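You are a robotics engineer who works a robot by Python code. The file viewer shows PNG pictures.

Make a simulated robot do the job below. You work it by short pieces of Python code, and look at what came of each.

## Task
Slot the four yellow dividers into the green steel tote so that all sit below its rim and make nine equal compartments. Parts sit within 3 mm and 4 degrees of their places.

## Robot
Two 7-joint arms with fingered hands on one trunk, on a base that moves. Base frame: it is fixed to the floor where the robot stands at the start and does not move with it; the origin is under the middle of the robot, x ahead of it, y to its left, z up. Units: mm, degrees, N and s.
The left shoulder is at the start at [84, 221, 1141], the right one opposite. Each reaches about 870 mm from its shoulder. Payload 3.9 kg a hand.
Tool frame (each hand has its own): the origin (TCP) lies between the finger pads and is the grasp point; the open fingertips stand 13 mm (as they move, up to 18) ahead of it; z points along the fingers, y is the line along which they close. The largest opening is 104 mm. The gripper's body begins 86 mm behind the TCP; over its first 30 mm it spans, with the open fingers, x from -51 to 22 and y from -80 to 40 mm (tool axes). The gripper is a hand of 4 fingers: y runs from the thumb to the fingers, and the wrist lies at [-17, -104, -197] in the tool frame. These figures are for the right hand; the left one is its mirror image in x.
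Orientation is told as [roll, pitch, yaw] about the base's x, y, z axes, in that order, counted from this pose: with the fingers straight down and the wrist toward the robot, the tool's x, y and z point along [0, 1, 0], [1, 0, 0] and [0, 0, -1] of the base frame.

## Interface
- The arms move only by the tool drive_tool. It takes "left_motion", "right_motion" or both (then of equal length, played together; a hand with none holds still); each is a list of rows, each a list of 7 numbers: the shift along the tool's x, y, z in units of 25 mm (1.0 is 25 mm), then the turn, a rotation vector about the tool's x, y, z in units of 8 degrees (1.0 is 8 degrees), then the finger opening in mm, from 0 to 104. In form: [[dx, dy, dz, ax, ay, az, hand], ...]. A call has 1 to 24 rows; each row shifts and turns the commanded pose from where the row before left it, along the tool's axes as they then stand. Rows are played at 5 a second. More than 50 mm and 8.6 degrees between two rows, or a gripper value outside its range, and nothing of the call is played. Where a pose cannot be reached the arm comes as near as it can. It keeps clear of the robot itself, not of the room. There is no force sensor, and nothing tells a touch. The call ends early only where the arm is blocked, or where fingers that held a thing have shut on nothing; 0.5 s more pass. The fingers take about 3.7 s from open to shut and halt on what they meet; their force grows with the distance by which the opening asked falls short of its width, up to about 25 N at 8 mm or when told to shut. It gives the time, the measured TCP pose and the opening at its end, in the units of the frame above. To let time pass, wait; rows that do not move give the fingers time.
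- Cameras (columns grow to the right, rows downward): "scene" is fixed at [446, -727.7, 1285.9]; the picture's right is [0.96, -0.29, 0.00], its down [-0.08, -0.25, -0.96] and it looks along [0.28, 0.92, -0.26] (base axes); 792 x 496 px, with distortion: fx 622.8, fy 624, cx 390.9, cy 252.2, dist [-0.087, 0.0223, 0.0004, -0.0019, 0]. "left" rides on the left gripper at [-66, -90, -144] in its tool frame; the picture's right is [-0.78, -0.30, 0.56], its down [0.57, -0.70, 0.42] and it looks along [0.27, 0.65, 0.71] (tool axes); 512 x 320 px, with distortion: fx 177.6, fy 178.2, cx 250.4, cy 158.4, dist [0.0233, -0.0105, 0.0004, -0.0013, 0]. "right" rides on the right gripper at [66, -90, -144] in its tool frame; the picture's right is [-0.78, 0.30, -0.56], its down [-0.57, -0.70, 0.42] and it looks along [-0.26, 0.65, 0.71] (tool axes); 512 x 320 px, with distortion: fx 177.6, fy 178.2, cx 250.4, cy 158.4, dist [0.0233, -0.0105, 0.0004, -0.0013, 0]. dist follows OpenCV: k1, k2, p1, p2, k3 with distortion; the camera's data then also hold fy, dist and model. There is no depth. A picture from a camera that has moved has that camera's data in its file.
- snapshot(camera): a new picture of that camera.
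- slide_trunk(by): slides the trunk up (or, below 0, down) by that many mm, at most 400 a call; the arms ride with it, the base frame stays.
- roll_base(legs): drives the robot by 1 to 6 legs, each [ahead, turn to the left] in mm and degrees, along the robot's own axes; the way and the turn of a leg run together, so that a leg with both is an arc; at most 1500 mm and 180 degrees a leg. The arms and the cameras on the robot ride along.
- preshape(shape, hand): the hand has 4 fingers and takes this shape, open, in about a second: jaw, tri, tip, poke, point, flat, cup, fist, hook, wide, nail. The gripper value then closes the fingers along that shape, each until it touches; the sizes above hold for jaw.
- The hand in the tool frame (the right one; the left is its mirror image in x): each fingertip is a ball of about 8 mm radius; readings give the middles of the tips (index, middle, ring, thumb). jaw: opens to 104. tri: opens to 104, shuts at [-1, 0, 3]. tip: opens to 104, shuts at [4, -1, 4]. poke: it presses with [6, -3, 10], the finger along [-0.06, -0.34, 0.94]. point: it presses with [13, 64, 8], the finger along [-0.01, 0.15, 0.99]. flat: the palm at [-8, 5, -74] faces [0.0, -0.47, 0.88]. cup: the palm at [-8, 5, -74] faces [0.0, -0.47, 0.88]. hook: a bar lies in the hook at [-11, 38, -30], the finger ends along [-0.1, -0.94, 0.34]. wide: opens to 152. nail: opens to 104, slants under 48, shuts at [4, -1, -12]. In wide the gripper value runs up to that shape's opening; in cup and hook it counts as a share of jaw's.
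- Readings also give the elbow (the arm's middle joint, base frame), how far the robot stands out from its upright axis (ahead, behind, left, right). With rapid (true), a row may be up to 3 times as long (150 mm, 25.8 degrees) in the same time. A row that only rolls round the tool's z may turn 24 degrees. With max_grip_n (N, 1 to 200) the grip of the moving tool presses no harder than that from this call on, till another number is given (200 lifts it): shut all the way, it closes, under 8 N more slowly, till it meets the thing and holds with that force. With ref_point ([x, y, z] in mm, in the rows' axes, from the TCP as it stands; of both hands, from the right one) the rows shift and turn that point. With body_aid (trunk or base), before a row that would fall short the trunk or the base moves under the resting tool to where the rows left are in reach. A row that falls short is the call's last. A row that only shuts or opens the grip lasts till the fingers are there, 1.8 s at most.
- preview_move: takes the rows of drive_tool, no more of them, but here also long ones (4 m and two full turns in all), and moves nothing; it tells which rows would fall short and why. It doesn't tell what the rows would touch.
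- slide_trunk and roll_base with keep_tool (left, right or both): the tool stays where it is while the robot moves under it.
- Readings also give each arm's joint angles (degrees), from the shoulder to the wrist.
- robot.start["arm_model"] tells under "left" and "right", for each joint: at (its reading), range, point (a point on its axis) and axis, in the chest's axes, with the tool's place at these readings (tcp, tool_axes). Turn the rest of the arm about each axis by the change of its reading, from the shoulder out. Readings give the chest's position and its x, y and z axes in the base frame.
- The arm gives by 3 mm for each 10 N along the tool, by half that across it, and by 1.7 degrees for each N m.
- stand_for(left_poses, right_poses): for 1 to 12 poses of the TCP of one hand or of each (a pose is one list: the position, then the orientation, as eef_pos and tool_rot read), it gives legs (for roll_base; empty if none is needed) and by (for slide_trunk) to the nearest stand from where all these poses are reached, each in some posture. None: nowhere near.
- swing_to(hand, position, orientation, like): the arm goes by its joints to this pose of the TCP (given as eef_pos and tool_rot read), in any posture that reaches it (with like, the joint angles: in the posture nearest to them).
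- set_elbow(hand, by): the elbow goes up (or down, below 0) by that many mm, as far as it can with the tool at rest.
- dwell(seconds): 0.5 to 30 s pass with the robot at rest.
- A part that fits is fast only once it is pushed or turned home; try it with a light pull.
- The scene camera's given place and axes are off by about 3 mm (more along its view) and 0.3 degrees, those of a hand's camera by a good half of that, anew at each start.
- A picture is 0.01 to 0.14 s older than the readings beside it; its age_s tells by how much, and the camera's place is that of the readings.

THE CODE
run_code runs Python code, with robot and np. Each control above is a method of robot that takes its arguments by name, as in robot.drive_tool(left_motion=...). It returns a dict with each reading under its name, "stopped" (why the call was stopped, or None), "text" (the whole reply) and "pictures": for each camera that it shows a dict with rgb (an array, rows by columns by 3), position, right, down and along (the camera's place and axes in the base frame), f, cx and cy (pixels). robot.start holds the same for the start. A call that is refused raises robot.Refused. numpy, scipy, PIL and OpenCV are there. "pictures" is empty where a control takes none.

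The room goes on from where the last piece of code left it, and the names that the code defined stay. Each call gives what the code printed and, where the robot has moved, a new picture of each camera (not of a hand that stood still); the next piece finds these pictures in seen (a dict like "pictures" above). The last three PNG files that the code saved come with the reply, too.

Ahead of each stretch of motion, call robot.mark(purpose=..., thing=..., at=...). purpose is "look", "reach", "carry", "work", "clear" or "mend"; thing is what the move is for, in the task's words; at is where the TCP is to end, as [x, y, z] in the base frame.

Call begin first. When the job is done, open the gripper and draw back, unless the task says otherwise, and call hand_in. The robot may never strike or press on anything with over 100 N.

Request:
begin()

```text
The code runs in /workdir/runs/start0.
t: 0.0
left_eef_pos: [544.4, 242.4, 1106.8]
left_tool_rot: [0.0, -0.1, -0.1]
left_grip_width: 103.5
left_shape: jaw
left_fingertips: [[-12.1, 59.2, 2.0], [11.6, 60.0, 3.6], [35.1, 60.1, 0.1], [-0.3, -60.1, 0.5]]
left_joint angles: [43.3, 46.3, -5.5, 123.9, 49.0, -115.1, 40.7]
left_elbow: [280.5, 402.2, 1026.8]
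right_eef_pos: [616.3, -136.2, 1154.8]
right_tool_rot: [0.0, 0.0, 0.1]
right_grip_width: 103.7
right_shape: jaw
right_fingertips: [[12.4, 58.7, 3.3], [-11.7, 60.3, 4.4], [-34.8, 59.1, -0.1], [0.5, -59.8, 0.2]]
right_joint angles: [98.2, 67.2, -66.6, 85.7, -97.0, 81.0, -138.5]
right_elbow: [292.6, -401.3, 1257.2]
trunk travel left (down, up): [-588.0, 352.0]
robot x, y, heading: [-1.1, 4.3, 0.1]
stands out: [693.0, 235.0, 480.0, 466.0]
chest position: [-0.0, -0.7, 1134.7]
chest axes: [[1.0, 0.0, -0.0002], [0.0, 1.0, 0.0], [0.0002, 0.0, 1.0]]
at 0 s; pictures: scene, right, left
```

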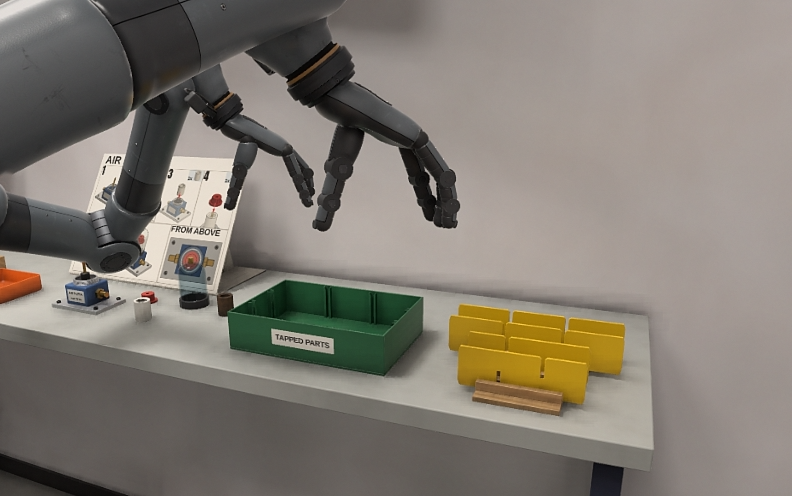

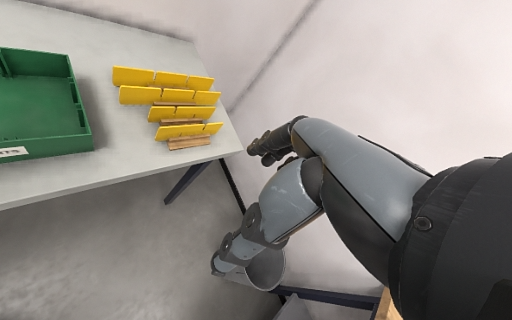

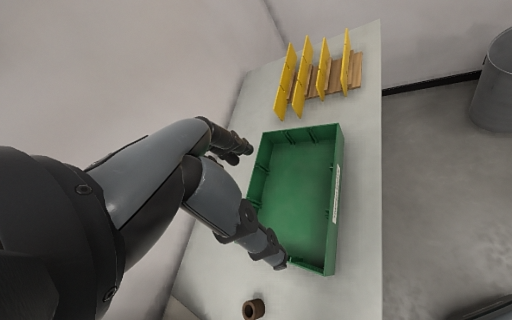

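```python
import cv2, json
from PIL import Image
S=robot.start
print(S.keys())
for k,v in S['pictures'].items():
    print(k,{a:(b if a!='rgb' else b.shape) for a,b in v.items()})
print(S['arm_model'])
def crop(p,x0,y0,x1,y1,s,name):
    im=p['rgb'][y0:y1,x0:x1]
    im=cv2.resize(im,None,fx=s,fy=s,interpolation=cv2.INTER_CUBIC)
    Image.fromarray(im).save(name)
P=S['pictures']
crop(P['scene'],430,285,650,425,6,'a.png')
crop(P['right'],95,50,235,160,8,'b.png')
crop(P['left'],230,15,390,285,4,'c.png')
```

```text
dict_keys(['stopped', 'text', 't', 'left_eef_pos', 'left_tool_rot', 'left_grip_width', 'left_shape', 'left_fingertips', 'left_joint angles', 'left_elbow', 'right_eef_pos', 'right_tool_rot', 'right_grip_width', 'right_shape', 'right_fingertips', 'right_joint angles', 'right_elbow', 'trunk travel left (down, up)', 'robot x, y, heading', 'stands out', 'chest position', 'chest axes', 'pictures', 'arm_model'])
scene {'position': array([ 446. , -727.7, 1285.9]), 'right': array([ 0.9557, -0.2942,  0.    ]), 'down': array([-0.0774, -0.2516, -0.9647]), 'along': array([ 0.2839,  0.922 , -0.2632]), 'f': 622.8, 'cx': 390.9, 'cy': 252.2, 'fy': 624.0, 'dist': array([-0.087 ,  0.0223,  0.0004, -0.0019,  0.    ]), 'model': 'radial', 'age_s': 0.02, 'rgb': (496, 792, 3)}
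right {'position': array([ 526.4,  -67.7, 1296.6]), 'right': array([ 0.297 , -0.7744,  0.5587]), 'down': array([-0.7006, -0.5742, -0.4236]), 'along': array([ 0.6489, -0.2656, -0.713 ]), 'f': 177.6, 'cx': 250.4, 'cy': 158.4, 'fy': 178.2, 'dist': array([ 0.0233, -0.0105,  0.0004, -0.0013,  0.    ]), 'model': 'radial', 'age_s': 0.028, 'rgb': (320, 512, 3)}
left {'position': array([ 454.8,  177. , 1252.7]), 'right': array([-0.2985, -0.7755, -0.5563]), 'down': array([-0.7003,  0.574 , -0.4245]), 'along': array([ 0.6485,  0.2628, -0.7144]), 'f': 177.6, 'cx': 250.4, 'cy': 158.4, 'fy': 178.2, 'dist': array([ 0.0233, -0.0105,  0.0004, -0.0013,  0.    ]), 'model': 'radial', 'age_s': 0.042, 'rgb': (320, 512, 3)}
{'left': {'at': [43.32, 46.32, -5.5, 123.93, 48.98, -115.11, 40.66], 'range': [[-66.0, 170.0], [-23.0, 147.0], [-147.0, 147.0], [2.0, 144.0], [-164.0, 164.0], [-115.0, 115.0], [-172.0, 172.0]], 'point': [[69.8, 153.5, 0.1], [83.9, 221.4, 5.4], [135.9, 278.0, -34.7], [279.7, 402.1, -110.7], [339.0, 349.3, -30.2], [439.0, 259.3, 168.3], [472.1, 259.2, 124.4]], 'axis': [[0.0001, -0.9553, -0.2955], [0.7273, -0.2028, 0.6556], [-0.5994, -0.6529, 0.4631], [0.2629, -0.707, -0.6566], [-0.2928, 0.59, -0.7525], [-0.5211, -0.7583, -0.3918], [-0.6018, 0.0009, 0.7987]], 'slides': [False, False, False, False, False, False, False], 'tcp': [543.4, 242.3, -28.2], 'tool_axes': [[0.0009, 1.0, -0.0004], [1.0, -0.0009, -0.0001], [-0.0001, -0.0004, -1.0]]}, 'right': {'at': [98.24, 67.19, -66.59, 85.73, -97.0, 81.01, -138.45], 'range': [[-66.0, 170.0], [-23.0, 147.0], [-147.0, 147.0], [2.0, 144.0], [-164.0, 164.0], [-115.0, 115.0], [-172.0, 172.0]], 'point': [[69.8, -153.6, 0.1], [90.1, -216.1, 22.5], [145.3, -277.3, 49.8], [293.1, -398.7, 122.3], [385.2, -349.8, 166.0], [511.2, -151.9, 215.6], [544.3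, -151.9, 171.7]], 'axis': [[-0.0001, -0.9553, 0.2955], [0.1436, -0.2924, -0.9454], [0.6361, -0.7046, 0.3145], [-0.433, 0.0115, 0.9013], [0.6843, 0.6551, 0.3203], [-0.5296, 0.7484, -0.3992], [0.602, 0.0001, -0.7985]], 'slides': [False, False, False, False, False, False, False], 'tcp': [615.7, -135.1, 19.1], 'tool_axes': [[0.0, 1.0, 0.0001], [1.0, 0.0, 0.0002], [0.0002, 0.0001, -1.0]]}}
at 0 s; pictures: a.png, b.png, c.png
```

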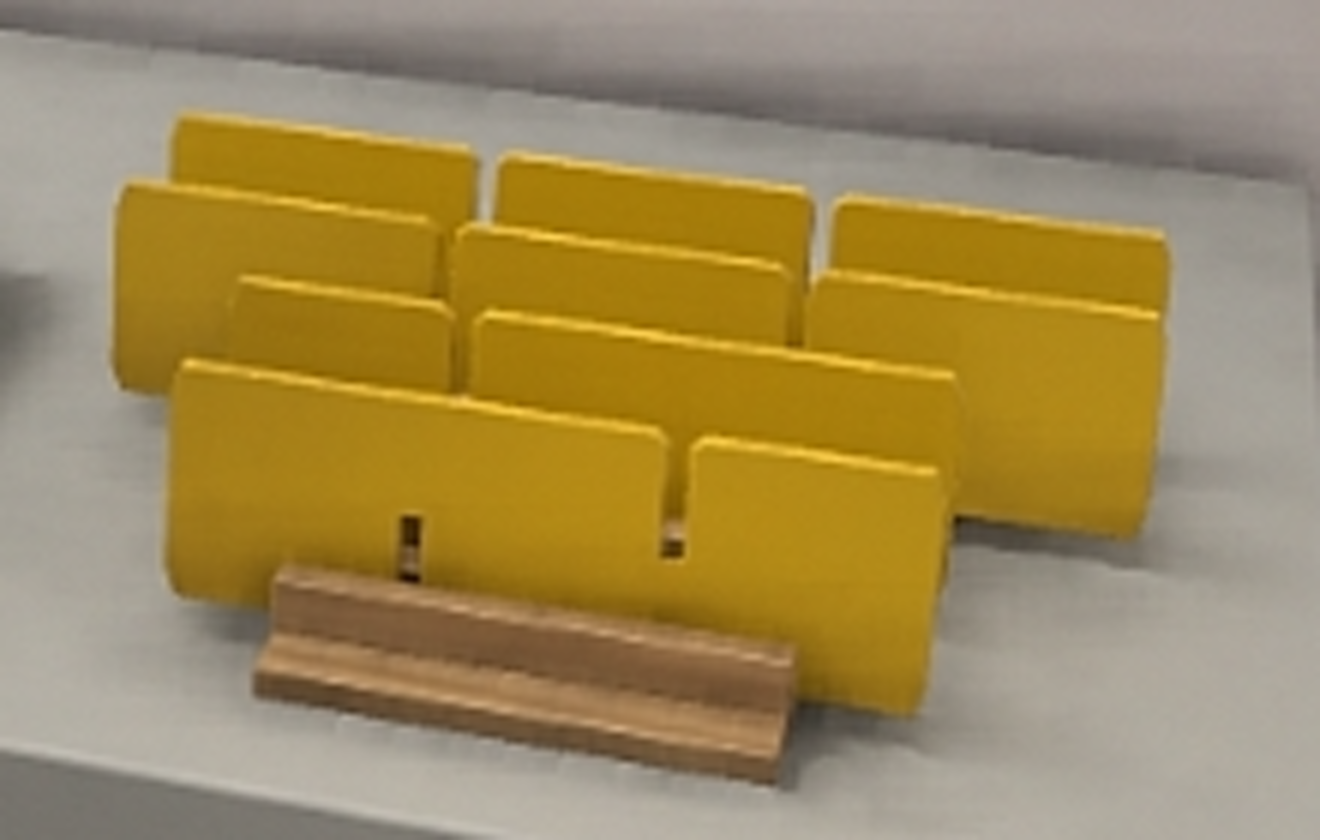

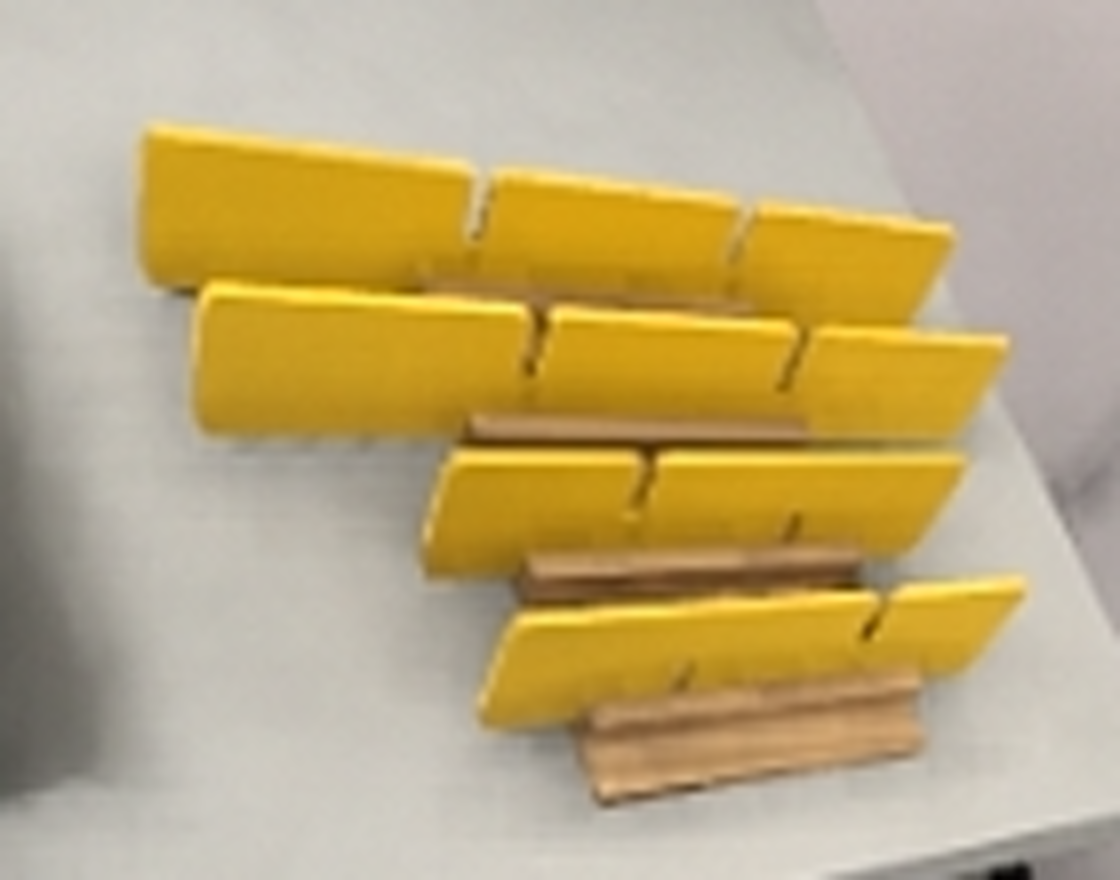

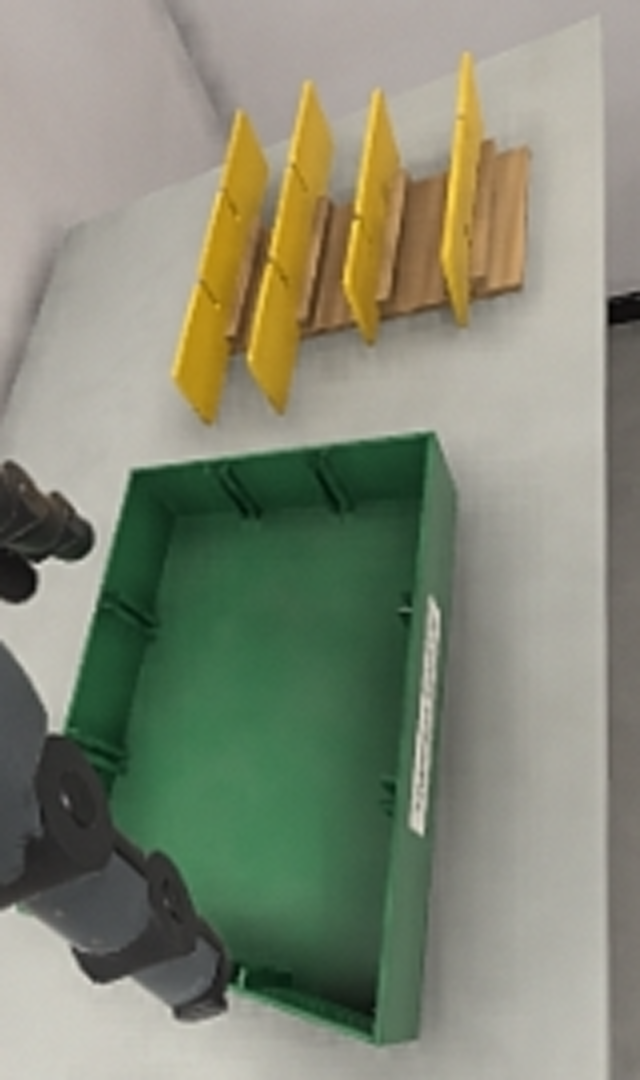

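```python
crop(P['scene'],215,265,435,390,6,'a.png')
crop(P['right'],0,35,120,175,8,'b.png')
crop(P['left'],235,115,355,285,7,'c.png')
```

```text
at 0 s; pictures: a.png, b.png, c.png
```

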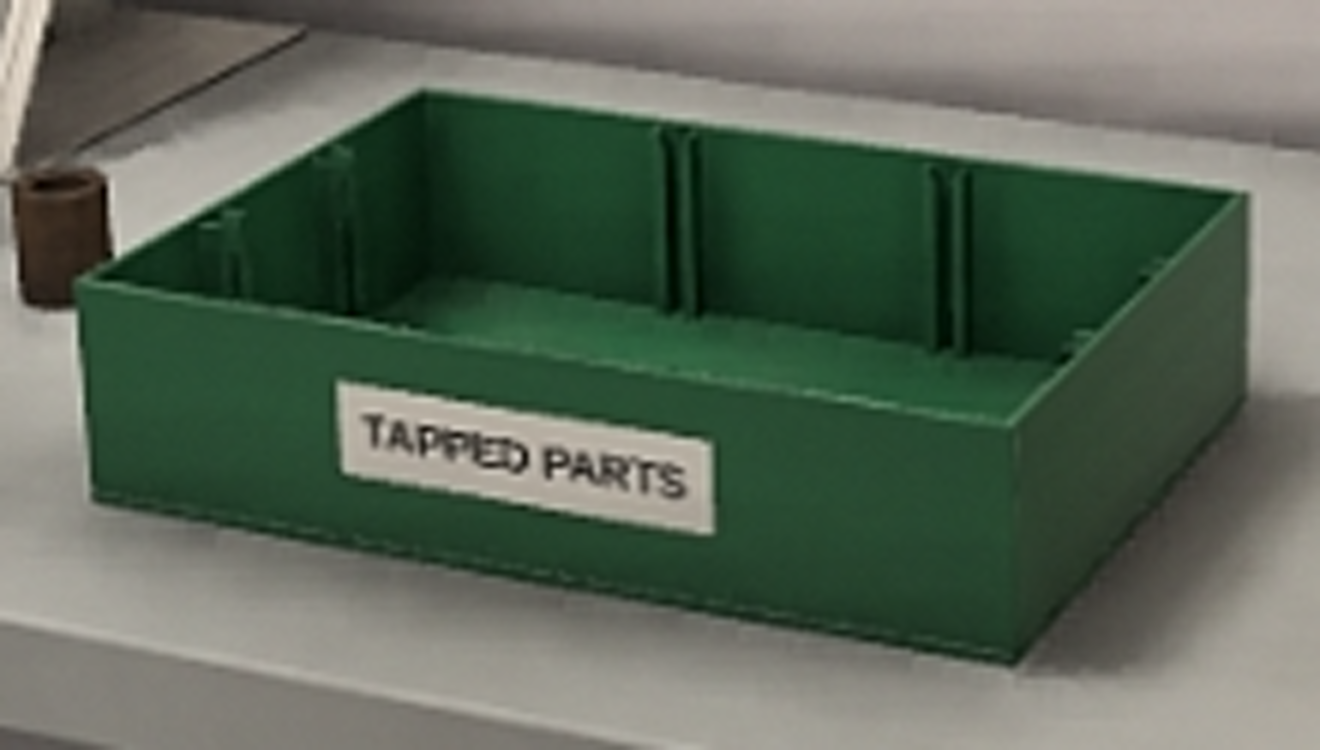

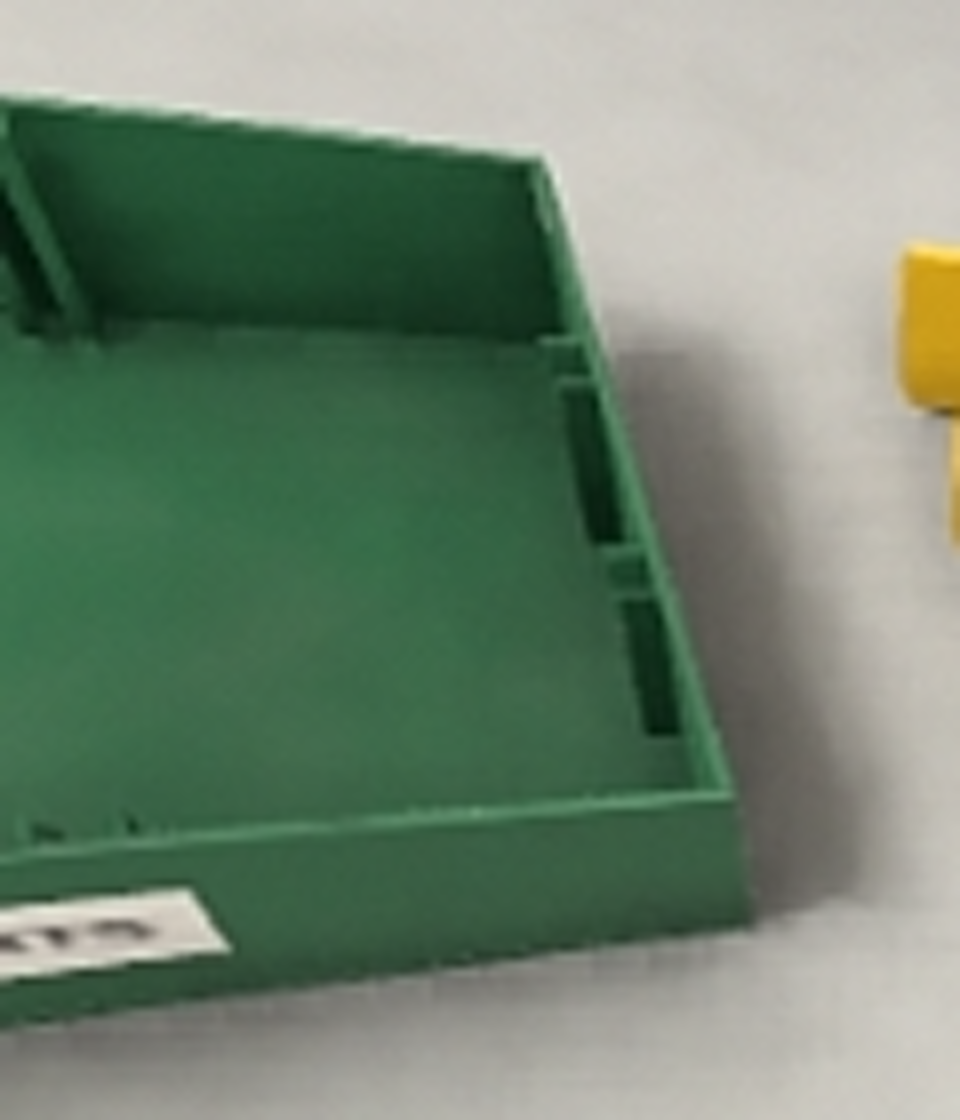

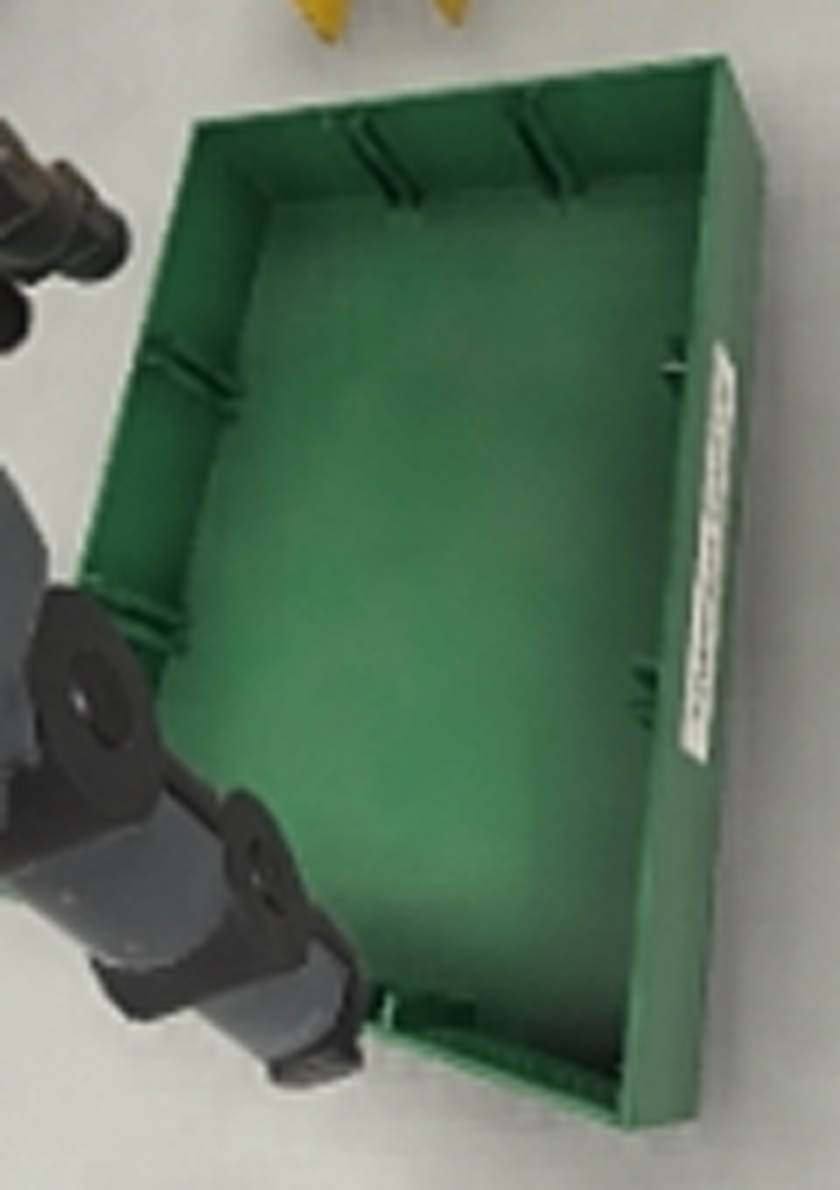

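```python
from scipy.spatial.transform import Rotation as Rot
from scipy.optimize import least_squares
np.set_printoptions(precision=2,suppress=True,linewidth=160)
def Kmat(p): return np.array([[p['f'],0,p['cx']],[0,p['fy'],p['cy']],[0,0,1.]])
def Rcam(p): return np.array([p['right'],p['down'],p['along']])
def ray(p,uv):
    x=cv2.undistortPointsIter(np.array([[uv]],float),Kmat(p),np.array(p['dist']),None,None,(3,100,1e-9))[0,0]
    d=Rcam(p).T@np.array([x[0],x[1],1.]); return np.array(p['position']),d/np.linalg.norm(d)
def proj(p,X):
    X=np.atleast_2d(np.array(X,float)); c=(X-p['position'])@Rcam(p).T
    x=c[:,0]/c[:,2];y=c[:,1]/c[:,2];k1,k2,p1,p2,k3=p['dist'];r2=x*x+y*y
    g=1+k1*r2+k2*r2*r2+k3*r2**3
    xd=x*g+2*p1*x*y+p2*(r2+2*x*x); yd=y*g+p1*(r2+2*y*y)+2*p2*x*y
    return np.stack([p['f']*xd+p['cx'],p['fy']*yd+p['cy']],1)
def tri(obs):
    A=np.zeros((3,3));b=np.zeros(3)
    for p,uv in obs:
        o,d=ray(p,uv);M=np.eye(3)-np.outer(d,d);A+=M;b+=M@o
    X=np.linalg.solve(A,b)
    return X,[np.round(proj(p,X)[0]-uv,1) for p,uv in obs]
def onz(p,uv,z):
    o,d=ray(p,uv);return o+d*(z-o[2])/d[2]
def U(x0,y0,s): return lambda u,v:np.array([x0+(u+.5)/s-.5,y0+(v+.5)/s-.5])
sc,ri,le=P['scene'],P['right'],P['left']
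a=U(215,265,6);b=U(0,35,8);c=U(235,115,7)
print('FR top',tri([(sc,a(1015,428)),(ri,b(733,797)),(le,c(724,56))]))
print('BR top',tri([(sc,a(1250,193)),(ri,b(542,157)),(le,c(194,123))]))
print('FL top',tri([(sc,a(76,279)),(le,c(625,1131))]))
print('FR bot',tri([(sc,a(1013,665)),(ri,b(752,926)),(le,c(765,165))]))
print('FL bot',tri([(sc,a(92,502)),(le,c(697,1117))]))
a=U(430,285,6);b=U(95,50,8);c=U(230,15,4)
print('L1 l',tri([(sc,a(175,113)),(ri,b(143,123)),(le,c(174,378))]))
print('L1 r',tri([(sc,a(1168,231)),(ri,b(955,226)),(le,c(240,109))]))
print('L2 l',tri([(sc,a(120,181)),(ri,b(203,282)),(le,c(249,360))]))
print('L2 r',tri([(sc,a(1163,313)),(ri,b(1010,337)),(le,c(307,80))]))
print('S1 l',tri([(sc,a(236,276)),(ri,b(453,451)),(le,c(345,285))]))
print('S1 r',tri([(sc,a(958,372)),(ri,b(968,455)),(le,c(377,89))]))
print('S2 l',tri([(sc,a(178,359)),(ri,b(517,612)),(le,c(444,265))]))
print('S2 r',tri([(sc,a(943,467)),(ri,b(1027,577)),(le,c(467,52))]))
print('S2 lb',tri([(sc,a(167,596)),(ri,b(477,728)),(le,c(462,326))]))
print('L2 lb',tri([(sc,a(113,390)),(ri,b(197,435)),(le,c(280,415))]))
```

```text
FR top (array([685.69,  92.54, 924.71]), [array([-1.1,  0. ]), array([ 1.8, -1.3]), array([0.6, 0.8])])
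BR top (array([799.63, 237.24, 925.58]), [array([-1., -0.]), array([ 1.9, -0.6]), array([0.2, 0.6])])
FL top (array([471.74, 262.66, 925.96]), [array([ 0.8, -0.1]), array([0.5, 1. ])])
FR bot (array([685.5 ,  92.09, 861.25]), [array([-0.7, -0.3]), array([ 1.6, -1. ]), array([0.6, 0.9])])
FL bot (array([471.67, 261.59, 860.51]), [array([ 1. , -0.2]), array([0.6, 1. ])])
L1 l (array([843.05, 180.55, 928.35]), [array([-1. , -0.1]), array([ 1.7, -0.1]), array([-0.1,  0.6])])
L1 r (array([1052.74,   17.19,  928.57]), [array([-1.2,  0.4]), array([1.1, 0. ]), array([-0.4,  0.6])])
L2 l (array([809.32, 137.14, 928.63]), [array([-0.7, -0.6]), array([ 1.6, -0.1]), array([0.1, 0.9])])
L2 r (array([1019.34,  -25.88,  927.73]), [array([-1. ,  0.2]), array([0.8, 0.1]), array([-0.4,  0.5])])
S1 l (array([811.74,  67.11, 927.63]), [array([-0.9,  0. ]), array([ 1.1, -0.3]), array([-0.1,  0.5])])
S1 r (array([948.94, -41.46, 927.79]), [array([-1.2,  0.6]), array([ 0.9, -0.2]), array([-0.3,  0.5])])
S2 l (array([778.16,  25.34, 926.14]), [array([-1. ,  0.7]), array([ 0.5, -0.1]), array([-0.4, -0.3])])
S2 r (array([915.63, -84.5 , 927.7 ]), [array([-1.4,  0.5]), array([0.9, 0.1]), array([-0.7,  0.5])])
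S2 lb (array([777.34,  23.07, 867.72]), [array([-0.4, -0.9]), array([ 1.4, -0.8]), array([0.7, 1.4])])
L2 lb (array([809.4 , 137.03, 867.92]), [array([-0.5, -0.4]), array([ 1.3, -1.2]), array([0.8, 1.1])])
at 0 s; pictures: none, as the robot has not moved
```

```python
th=np.radians(-38.3);uu=np.array([np.cos(th),np.sin(th),0]);vv=np.array([-np.sin(th),np.cos(th),0])
def T(X): return np.array([X@uu,X@vv,X[2]])
for uv in [(653,450),(0,323),(649,316),(267,270)]:
    X=onz(sc,uv,860);print('table',X,T(X))
for uv in [(165,202),(270,290),(250,225),(380,303),(290,300)]:
    X=onz(ri,uv,0);print('floor',uv,X,T(X))
for uv in [(226,315),(193,305),(143,320),(90,305),(218,295)]:
    X=onz(sc,uv,860);print('things',X,T(X))
Image.fromarray(cv2.resize(sc['rgb'],None,fx=2,fy=2,interpolation=cv2.INTER_CUBIC)).save('a.png')
Image.fromarray(cv2.resize(ri['rgb'],None,fx=3,fy=3,interpolation=cv2.INTER_CUBIC)).save('b.png')
Image.fromarray(cv2.resize(le['rgb'],None,fx=3,fy=3,interpolation=cv2.INTER_CUBIC)).save('c.png')
print(robot.stand_for(right_poses=[[948,99,915,0,0,52],[847,-30,915,0,0,52],[636,250,915,0,0,52],[636,250,915,0,0,142],[636,250,915,0,0,-38]],left_poses=[[636,250,915,0,0,52]]))
```

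```text
table [ 942.11 -201.06  860.  ] [863.96 426.11 860.  ]
table [ 57.12 498.98 860.  ] [-264.43  426.99  860.  ]
table [1241.81  176.5   860.  ] [865.15 908.16 860.  ]
table [579.46 698.14 860.  ] [ 22.05 907.02 860.  ]
floor (165, 202) [ 930.25 -110.35    0.  ] [798.43 489.95   0.  ]
floor (270, 290) [  754.9  -1107.08     0.  ] [1278.57 -400.94    0.  ]
floor (250, 225) [1102.42 -778.3     0.  ] [1347.53   72.46    0.  ]
floor (380, 303) [ 1129.89 -2637.28     0.  ] [ 2521.25 -1369.39     0.  ]
floor (290, 300) [  757.21 -1316.65     0.  ] [1410.28 -563.97    0.  ]
things [471.6  422.96 860.  ] [107.96 624.22 860.  ]
things [410.71 498.71 860.  ] [ 13.22 645.92 860.  ]
things [319.53 440.33 860.  ] [-22.15 543.6  860.  ]
things [209.01 557.65 860.  ] [-181.6   567.17  860.  ]
things [461.26 546.86 860.  ] [ 23.05 715.04 860.  ]
{'stopped': None, 'text': 'legs: [[0.0, 26.6], [335.4, 0.0], [0.0, -26.6]]\nby: 0.0', 'legs': [[0.0, 26.6], [335.4, 0.0], [0.0, -26.6]], 'by': 0.0, 'pictures': {}}
at 0 s; pictures: scene, a.png, b.png, c.png
```

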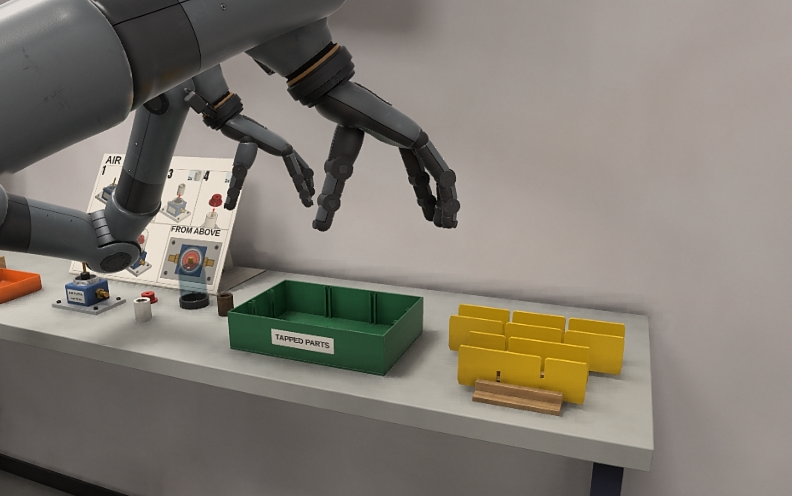

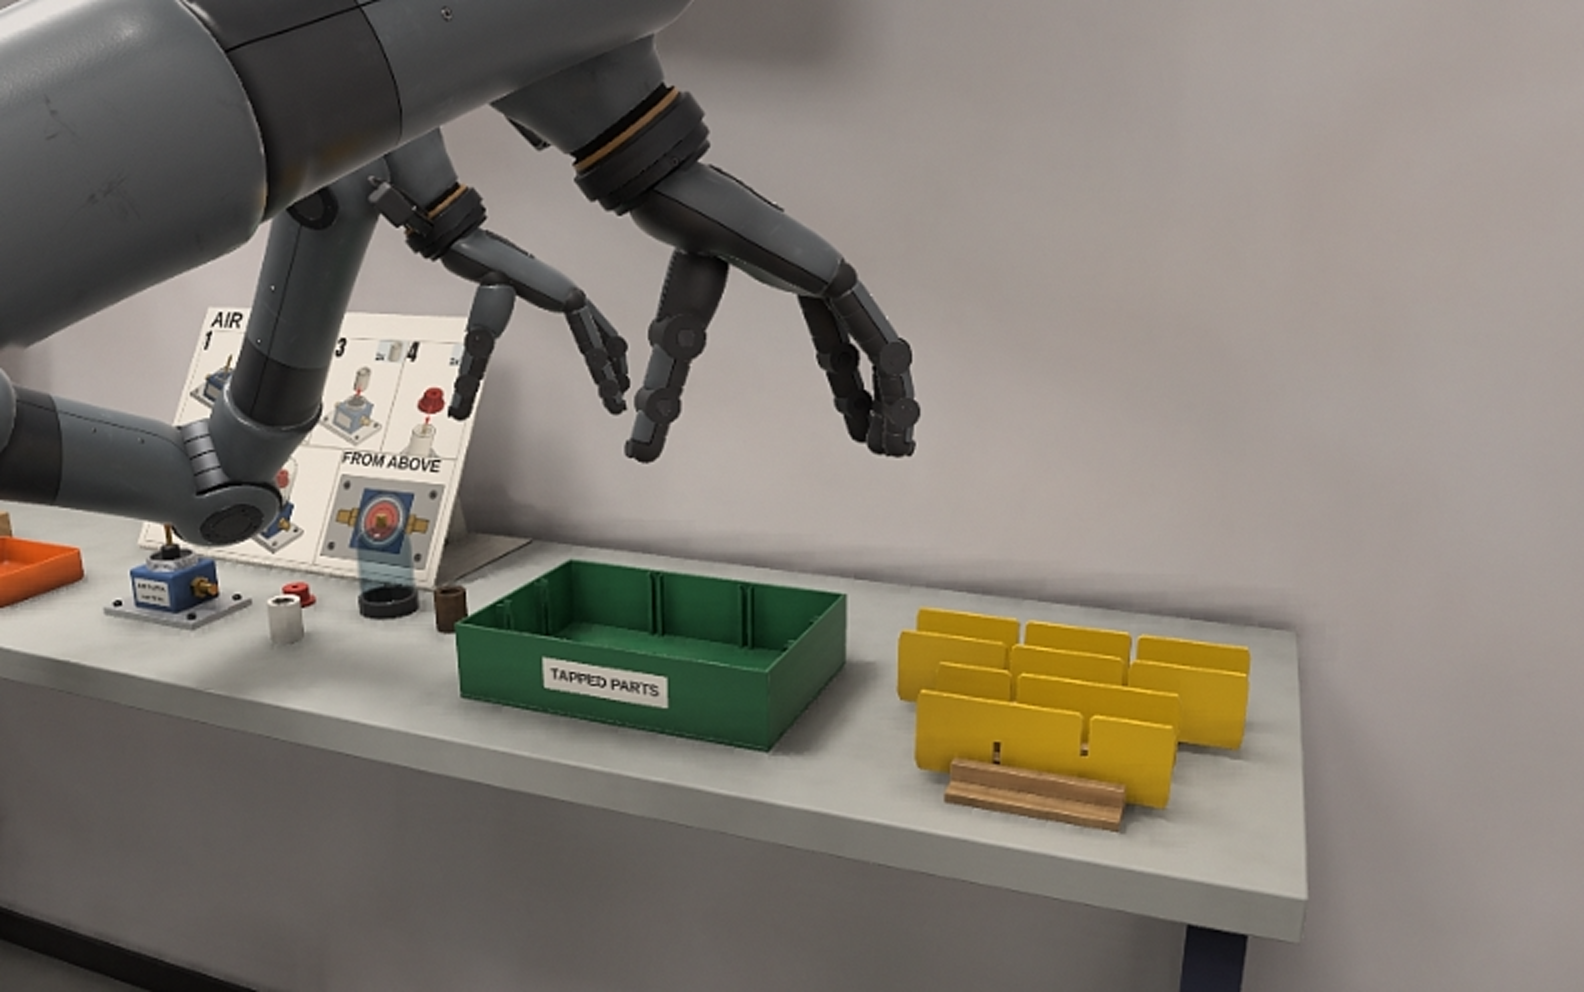

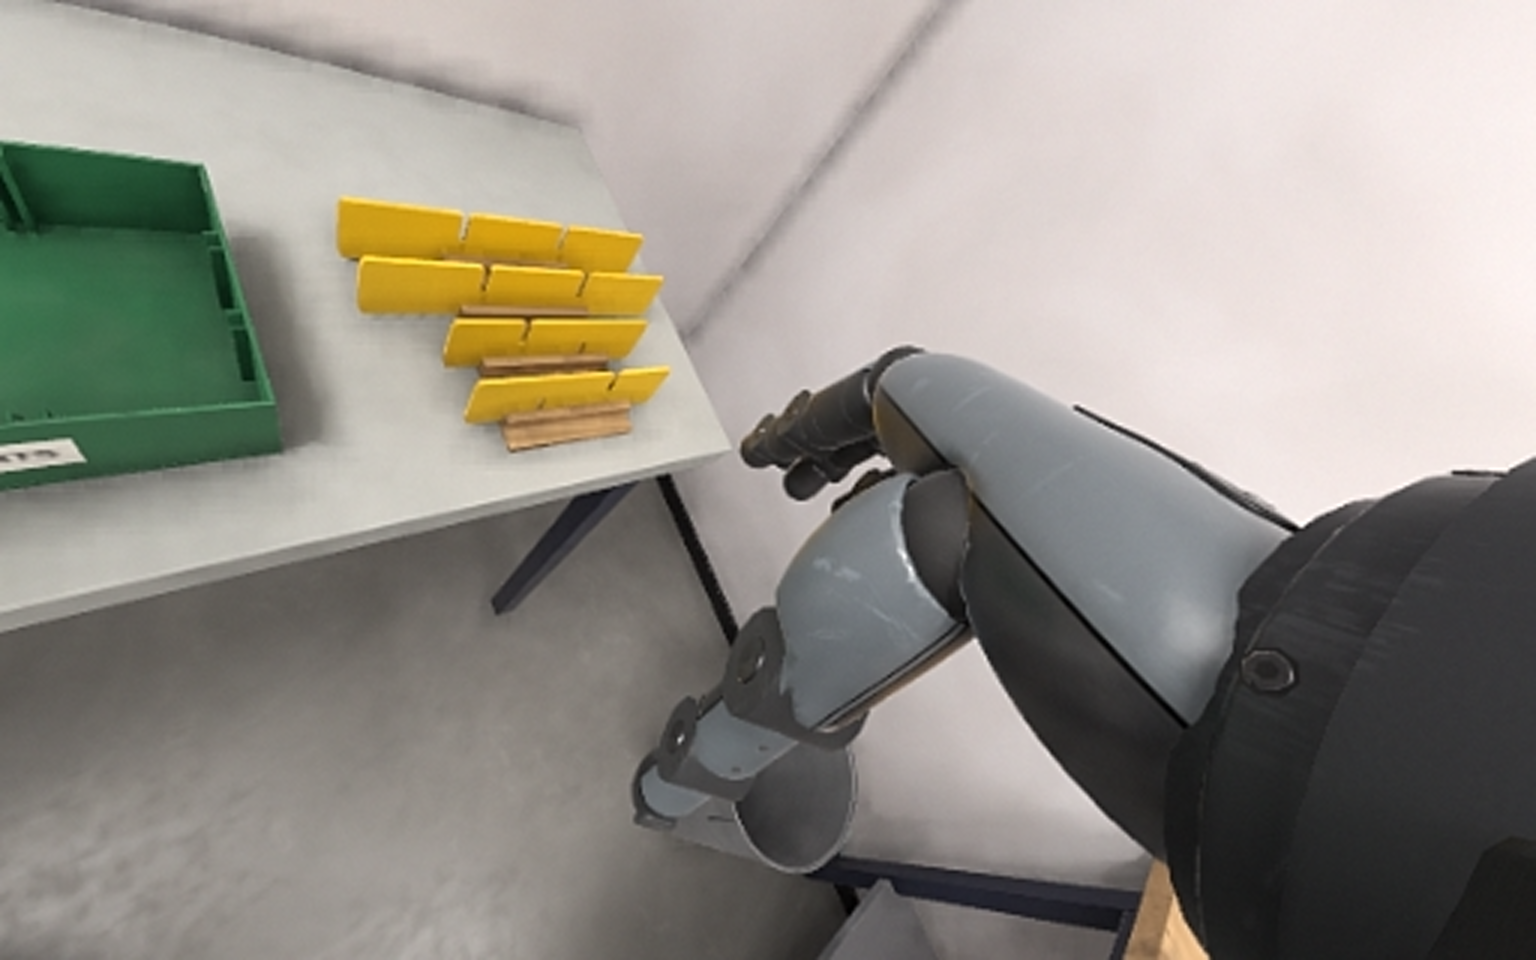

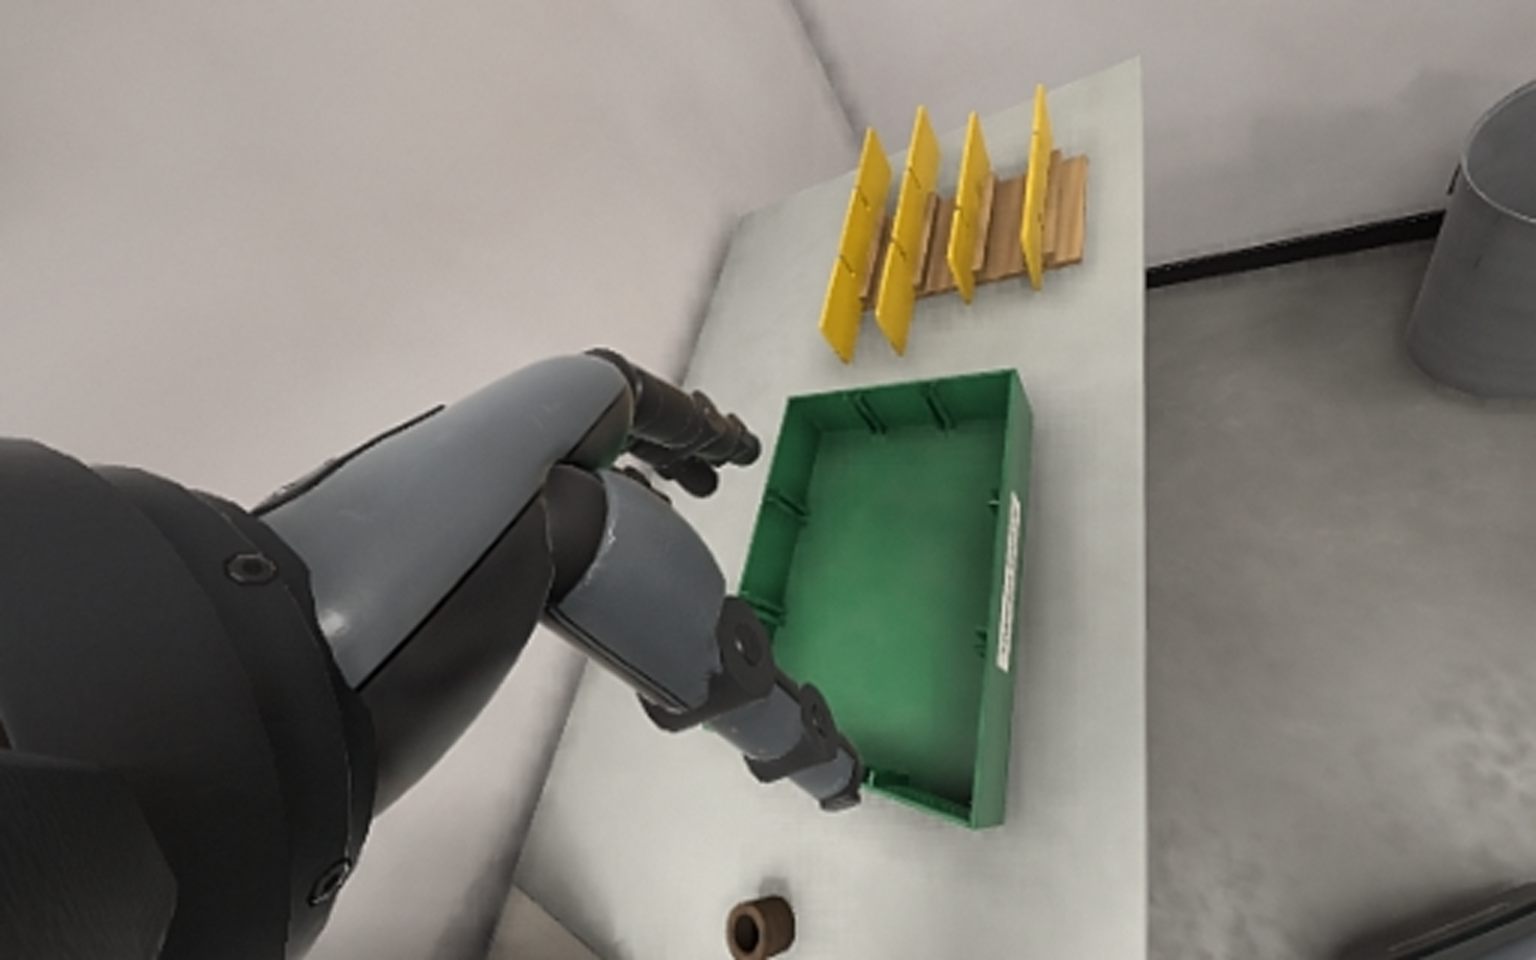

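```python
AM=S['arm_model']
R0=np.array([[0,1,0],[1,0,0],[0,0,-1.]]).T
def Rtool(rpy): return Rot.from_euler('xyz',rpy,degrees=True).as_matrix()@R0
def rpy_of(R): return Rot.from_matrix(R@R0.T).as_euler('xyz',degrees=True)
def rod(a,t):
    K=np.array([[0,-a[2],a[1]],[a[2],0,-a[0]],[-a[1],a[0],0]]);return np.eye(3)+np.sin(t)*K+(1-np.cos(t))*K@K
AMn={h:{k:np.array(v,float) for k,v in AM[h].items()} for h in AM}
for h in AMn:
    AMn[h]['axis']/=np.linalg.norm(AMn[h]['axis'],axis=1)[:,None]
def fk(h,q):
    m=AMn[h];R=np.eye(3);t=np.zeros(3);pts=[];axs=[]
    for i in range(7):
        p=m['point'][i];a=m['axis'][i]
        pts.append(R@p+t);axs.append(R@a)
        Ri=rod(a,np.radians(q[i]-m['at'][i]))
        t=t+R@(p-Ri@p);R=R@Ri
    return R@m['tcp']+t,R@m['tool_axes'].T,np.array(pts),np.array(axs)
def ik(h,p,R,q0,it=60,null=0.3):
    m=AMn[h];lo,hi=m['range'].T;q=np.array(q0,float);mid=(lo+hi)/2;half=(hi-lo)/2
    for k in range(it):
        x,Rx,pts,axs=fk(h,q)
        e=np.r_[(p-x)/300,Rot.from_matrix(R@Rx.T).as_rotvec()]
        J=np.vstack([np.cross(axs,x-pts).T/300,axs.T])
        Jp=J.T@np.linalg.inv(J@J.T+1e-3*np.eye(6))
        g=-((q-mid)/half)**5*null*(k<it-5)
        dq=Jp@e+(np.eye(7)-Jp@J)@g
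        dq*=min(1,0.3/max(1e-9,abs(dq).max()))
        q=np.clip(q+np.degrees(dq),lo,hi)
    x,Rx,pts,axs=fk(h,q)
    return q,np.linalg.norm(p-x)+np.degrees(Rot.from_matrix(R@Rx.T).magnitude()),np.minimum(q-lo,hi-q).min(),pts
def Rz(d): return Rot.from_euler('z',d,degrees=True).as_matrix()
def B(u,v,z): return u*uu+v*vv+np.array([0,0,z])
Y=51.7
def track(h,poses,base,q0,n=8):
    bu,bv,hd,cz=base;c=B(bu,bv,cz);Rb=Rz(hd);q=np.array(q0);out=[]
    p0,Ra,_,_=fk(h,q)
    for name,p,R in poses:
        p1=Rb.T@(p-c);R1=Rb.T@R;rv=Rot.from_matrix(R1@Ra.T).as_rotvec();em=0
        for s in np.linspace(0,1,n+1)[1:]:
            q,e,mg,pts=ik(h,p0+(p1-p0)*s,Rot.from_rotvec(rv*s).as_matrix()@Ra,q,it=12);em=max(em,e)
        out.append((name,q.round(),round(em,1),round(mg),T(Rb@pts[3]+c).round()));p0,Ra=p1,R1
    return out
Rd=lambda y:Rtool([0,0,Y+y])
RHr=Rtool([90,0,Y]);RHl=Rtool([-90,0,Y]);print(T(RHr[:,2]),T(RHl[:,2]))
for base in [(400,50,Y,1135),(400,50,Y,1300),(300,80,20,1300),(250,80,10,1300),(450,50,Y,1300)]:
    print(base)
    pr=[('L',B(683,610,915),Rd(0)),('A',B(344,620,912),Rd(0)),('S',B(683,500,915),Rd(0)),('+90',B(390,590,912),Rd(90)),('S',B(683,555,915),Rd(0)),('-90',B(390,590,912),Rd(-90)),('L',B(683,665,915),Rd(0)),('HO',B(450,560,1130),RHr)]
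    for o in track('right',pr,base,S['right_joint angles']):print('  R',*o)
    pl=[('S',B(683,500,915),Rd(0)),('-90',B(300,590,912),Rd(-90)),('HO',B(420,560,1130),RHl),('B',B(344,560,912),Rd(0))]
    for o in track('left',pl,base,S['left_joint angles']):print('  L',*o)
```

```text
[-1.  0. -0.] [ 1. -0. -0.]
(400, 50, 51.7, 1135)
  R L [  76.   93.  -82.  108. -105.   46. -138.] 0.0 34 [ 886.  236. 1211.]
  R A [ 101.   37.  -93.   89. -112.   65.  -98.] 0.0 50 [ 667.  418. 1227.]
  R S [  75.  112.  -84.  131. -109.   44. -131.] 0.0 13 [ 896.  144. 1237.]
  R +90 [  60.   37.  -47.   75.  -86.   74. -172.] 98.7 0 [ 729.  389. 1049.]
  R S [  55.  102.  -60.  120. -107.   48. -135.] 79.1 24 [ 899.  189. 1209.]
  R -90 [ 109.   17. -109.   61.  -75.  100.  -34.] 0.0 15 [ 562.  416. 1234.]
  R L [  84.   84.  -92.   95. -100.   43. -142.] 0.0 30 [ 866.  279. 1214.]
  R HO [  15.   54.  -13.  118.  -77.   25. -129.] 0.0 26 [849. 215. 977.]
  L S [106.  -2. -91.  84.  65. -81. 113.] 0.0 21 [ 323.  393. 1193.]
  L -90 [ 69.  66. -66. 107. 114. -59. -43.] 0.0 37 [ -30.  339. 1148.]
  L HO [ 20.  38. -25. 136.  41. -35. 102.] 0.0 8 [ 16. 244. 925.]
  L B [ 56.  54. -64. 131.  36. -89.  84.] 0.0 13 [  -4.  348. 1066.]
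(400, 50, 51.7, 1300)
  R L [  64.   79.  -89.   99. -128.   34. -120.] 0.0 36 [ 870.  286. 1314.]
  R A [  87.   25. -101.   79. -127.   56.  -88.] 0.0 37 [ 630.  430. 1303.]
  R S [  54.   92.  -84.  122. -145.   38. -105.] 0.0 19 [ 898.  221. 1333.]
  R +90 [  51.   29.  -55.   59.  -85.   61. -172.] 126.7 0 [ 703.  372. 1159.]
  R S [  57.   86.  -83.  111. -136.   37. -113.] 103.9 28 [ 888.  250. 1318.]
  R -90 [  87.    6. -105.   46.  -93.   94.  -33.] 0.0 21 [ 543.  417. 1271.]
  R L [  75.   70. -102.   85. -116.   27. -126.] 0.0 45 [ 838.  330. 1324.]
  R HO [  -3.   19.   -7.  106.  -82.   43. -166.] 0.0 6 [ 712.  132. 1024.]
  L S [ 75. -14. -95.  65.  37. -79. 108.] 0.0 9 [ 329.  363. 1201.]
  L -90 [ 60.  56. -77.  96. 108. -46. -53.] 0.0 48 [  -5.  353. 1248.]
  L HO [  4.  33. -30. 126.  55. -20.  68.] 0.0 18 [  35.  165. 1051.]
  L B [ 23.  34. -57. 113.   3. -79.  68.] 0.0 31 [  46.  254. 1075.]
(300, 80, 20, 1300)
  R L [  74.   41.  -94.   66.  -94.   27. -167.] 0.0 5 [ 766.  209. 1269.]
  R A [  93.    0. -102.   63. -118.   42. -109.] 0.0 23 [ 580.  328. 1294.]
  R S [  86.   57. -111.   93. -115.   20. -136.] 0.0 36 [ 798.  159. 1339.]
  R +90 [  76.  -18.  -56.    2.  -74.   74. -172.] 228.8 0 [ 505.  316. 1224.]
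  R S [  78.   51. -100.   81. -103.   24. -153.] 161.6 19 [ 789.  178. 1298.]
  R -90 [  88.  -23.  -99.   23. -107.   91.  -54.] 13.9 0 [ 471.  318. 1247.]
  R L [  71.   30.  -86.   47.  -88.   31. -172.] 15.7 0 [ 727.  243. 1237.]
  R HO [  20.    8.  -22.   82.  -79.   59. -172.] 22.4 0 [ 613.  123. 1039.]
  L S [ 70.   8. -90.  76.  39. -90. 123.] 0.0 25 [ 336.  473. 1200.]
  L -90 [  69.   94. -107.  126.   95.  -14.  -27.] 0.0 18 [ -29.  488. 1353.]
  L HO [-13.  81. -19. 144. 136.  35.  16.] 23.7 0 [ -99.  401. 1243.]
  L B [ 48.  75. -68. 142. 164.  92. -69.] 258.7 0 [  14.  519. 1271.]
(250, 80, 10, 1300)
  R L [  68.   24.  -77.   43.  -88.   35. -172.] 39.7 0 [ 679.  182. 1216.]
  R A [  92.   -5. -101.   55. -111.   37. -124.] 18.1 18 [ 543.  282. 1281.]
  R S [  75.   47.  -97.   77.  -91.   24. -172.] 4.7 0 [ 744.  102. 1281.]
  R +90 [  79.  -23.  -75.    2.  -54.   80. -172.] 257.9 0 [ 464.  278. 1225.]
  R S [  68.   37.  -84.   63.  -92.   31. -172.] 183.8 0 [ 720.  133. 1237.]
  R -90 [  88.  -23.  -95.   12. -114.   87.  -65.] 127.7 0 [ 459.  284. 1247.]
  R L [  73.   -0.  -73.    2.  -69.   38. -172.] 83.0 0 [ 580.  252. 1213.]
  R HO [  30.    1.  -22.   67.  -78.   67. -172.] 73.1 0 [ 562.  128. 1063.]
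  L S [ 69.  13. -88.  73.  41. -90. 124.] 0.0 25 [ 337.  480. 1201.]
  L -90 [  67.  101. -114.  129.   68.   -7.   -0.] 0.0 15 [ -31.  517. 1363.]
  L HO [-23.  79. -10. 144. 138.  41.  13.] 38.6 0 [-105.  441. 1240.]
  L B [ -16.   16.   -4.  132.  164.   89. -133.] 245.9 0 [  33.  287. 1026.]
(450, 50, 51.7, 1300)
  R L [  67.   73.  -90.  101. -133.   40. -111.] 0.0 31 [ 904.  311. 1308.]
  R A [  90.   15. -103.   69. -122.   56.  -88.] 0.0 38 [ 631.  428. 1301.]
  R S [  62.   85.  -90.  125. -148.   47.  -97.] 0.0 16 [ 934.  259. 1325.]
  R +90 [  56.   23.  -60.   55.  -84.   58. -172.] 121.7 0 [ 720.  385. 1166.]
  R S [  59.   80.  -84.  113. -140.   44. -106.] 95.3 24 [ 925.  277. 1306.]
  R -90 [  86.   -7. -103.   29.  -94.   97.  -38.] 0.0 16 [ 539.  392. 1251.]
  R L [  78.   65. -102.   87. -122.   32. -115.] 0.0 42 [ 869.  350. 1324.]
  R HO [   0.   22.  -17.  106.  -83.   32. -163.] 0.0 9 [ 773.  149. 1029.]
  L S [ 70.  -3. -94.  80.  31. -83. 109.] 0.0 20 [ 325.  385. 1189.]
  L -90 [ 57.  61. -73.  95. 111. -49. -61.] 0.0 49 [  24.  334. 1250.]
  L HO [  1.  41. -23. 128.  75. -20.  56.] 0.0 16 [  46.  153. 1075.]
  L B [ 19.  41. -53. 117.   6. -75.  66.] 0.0 27 [  60.  233. 1088.]
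at 0 s; pictures: none, as the robot has not moved
```

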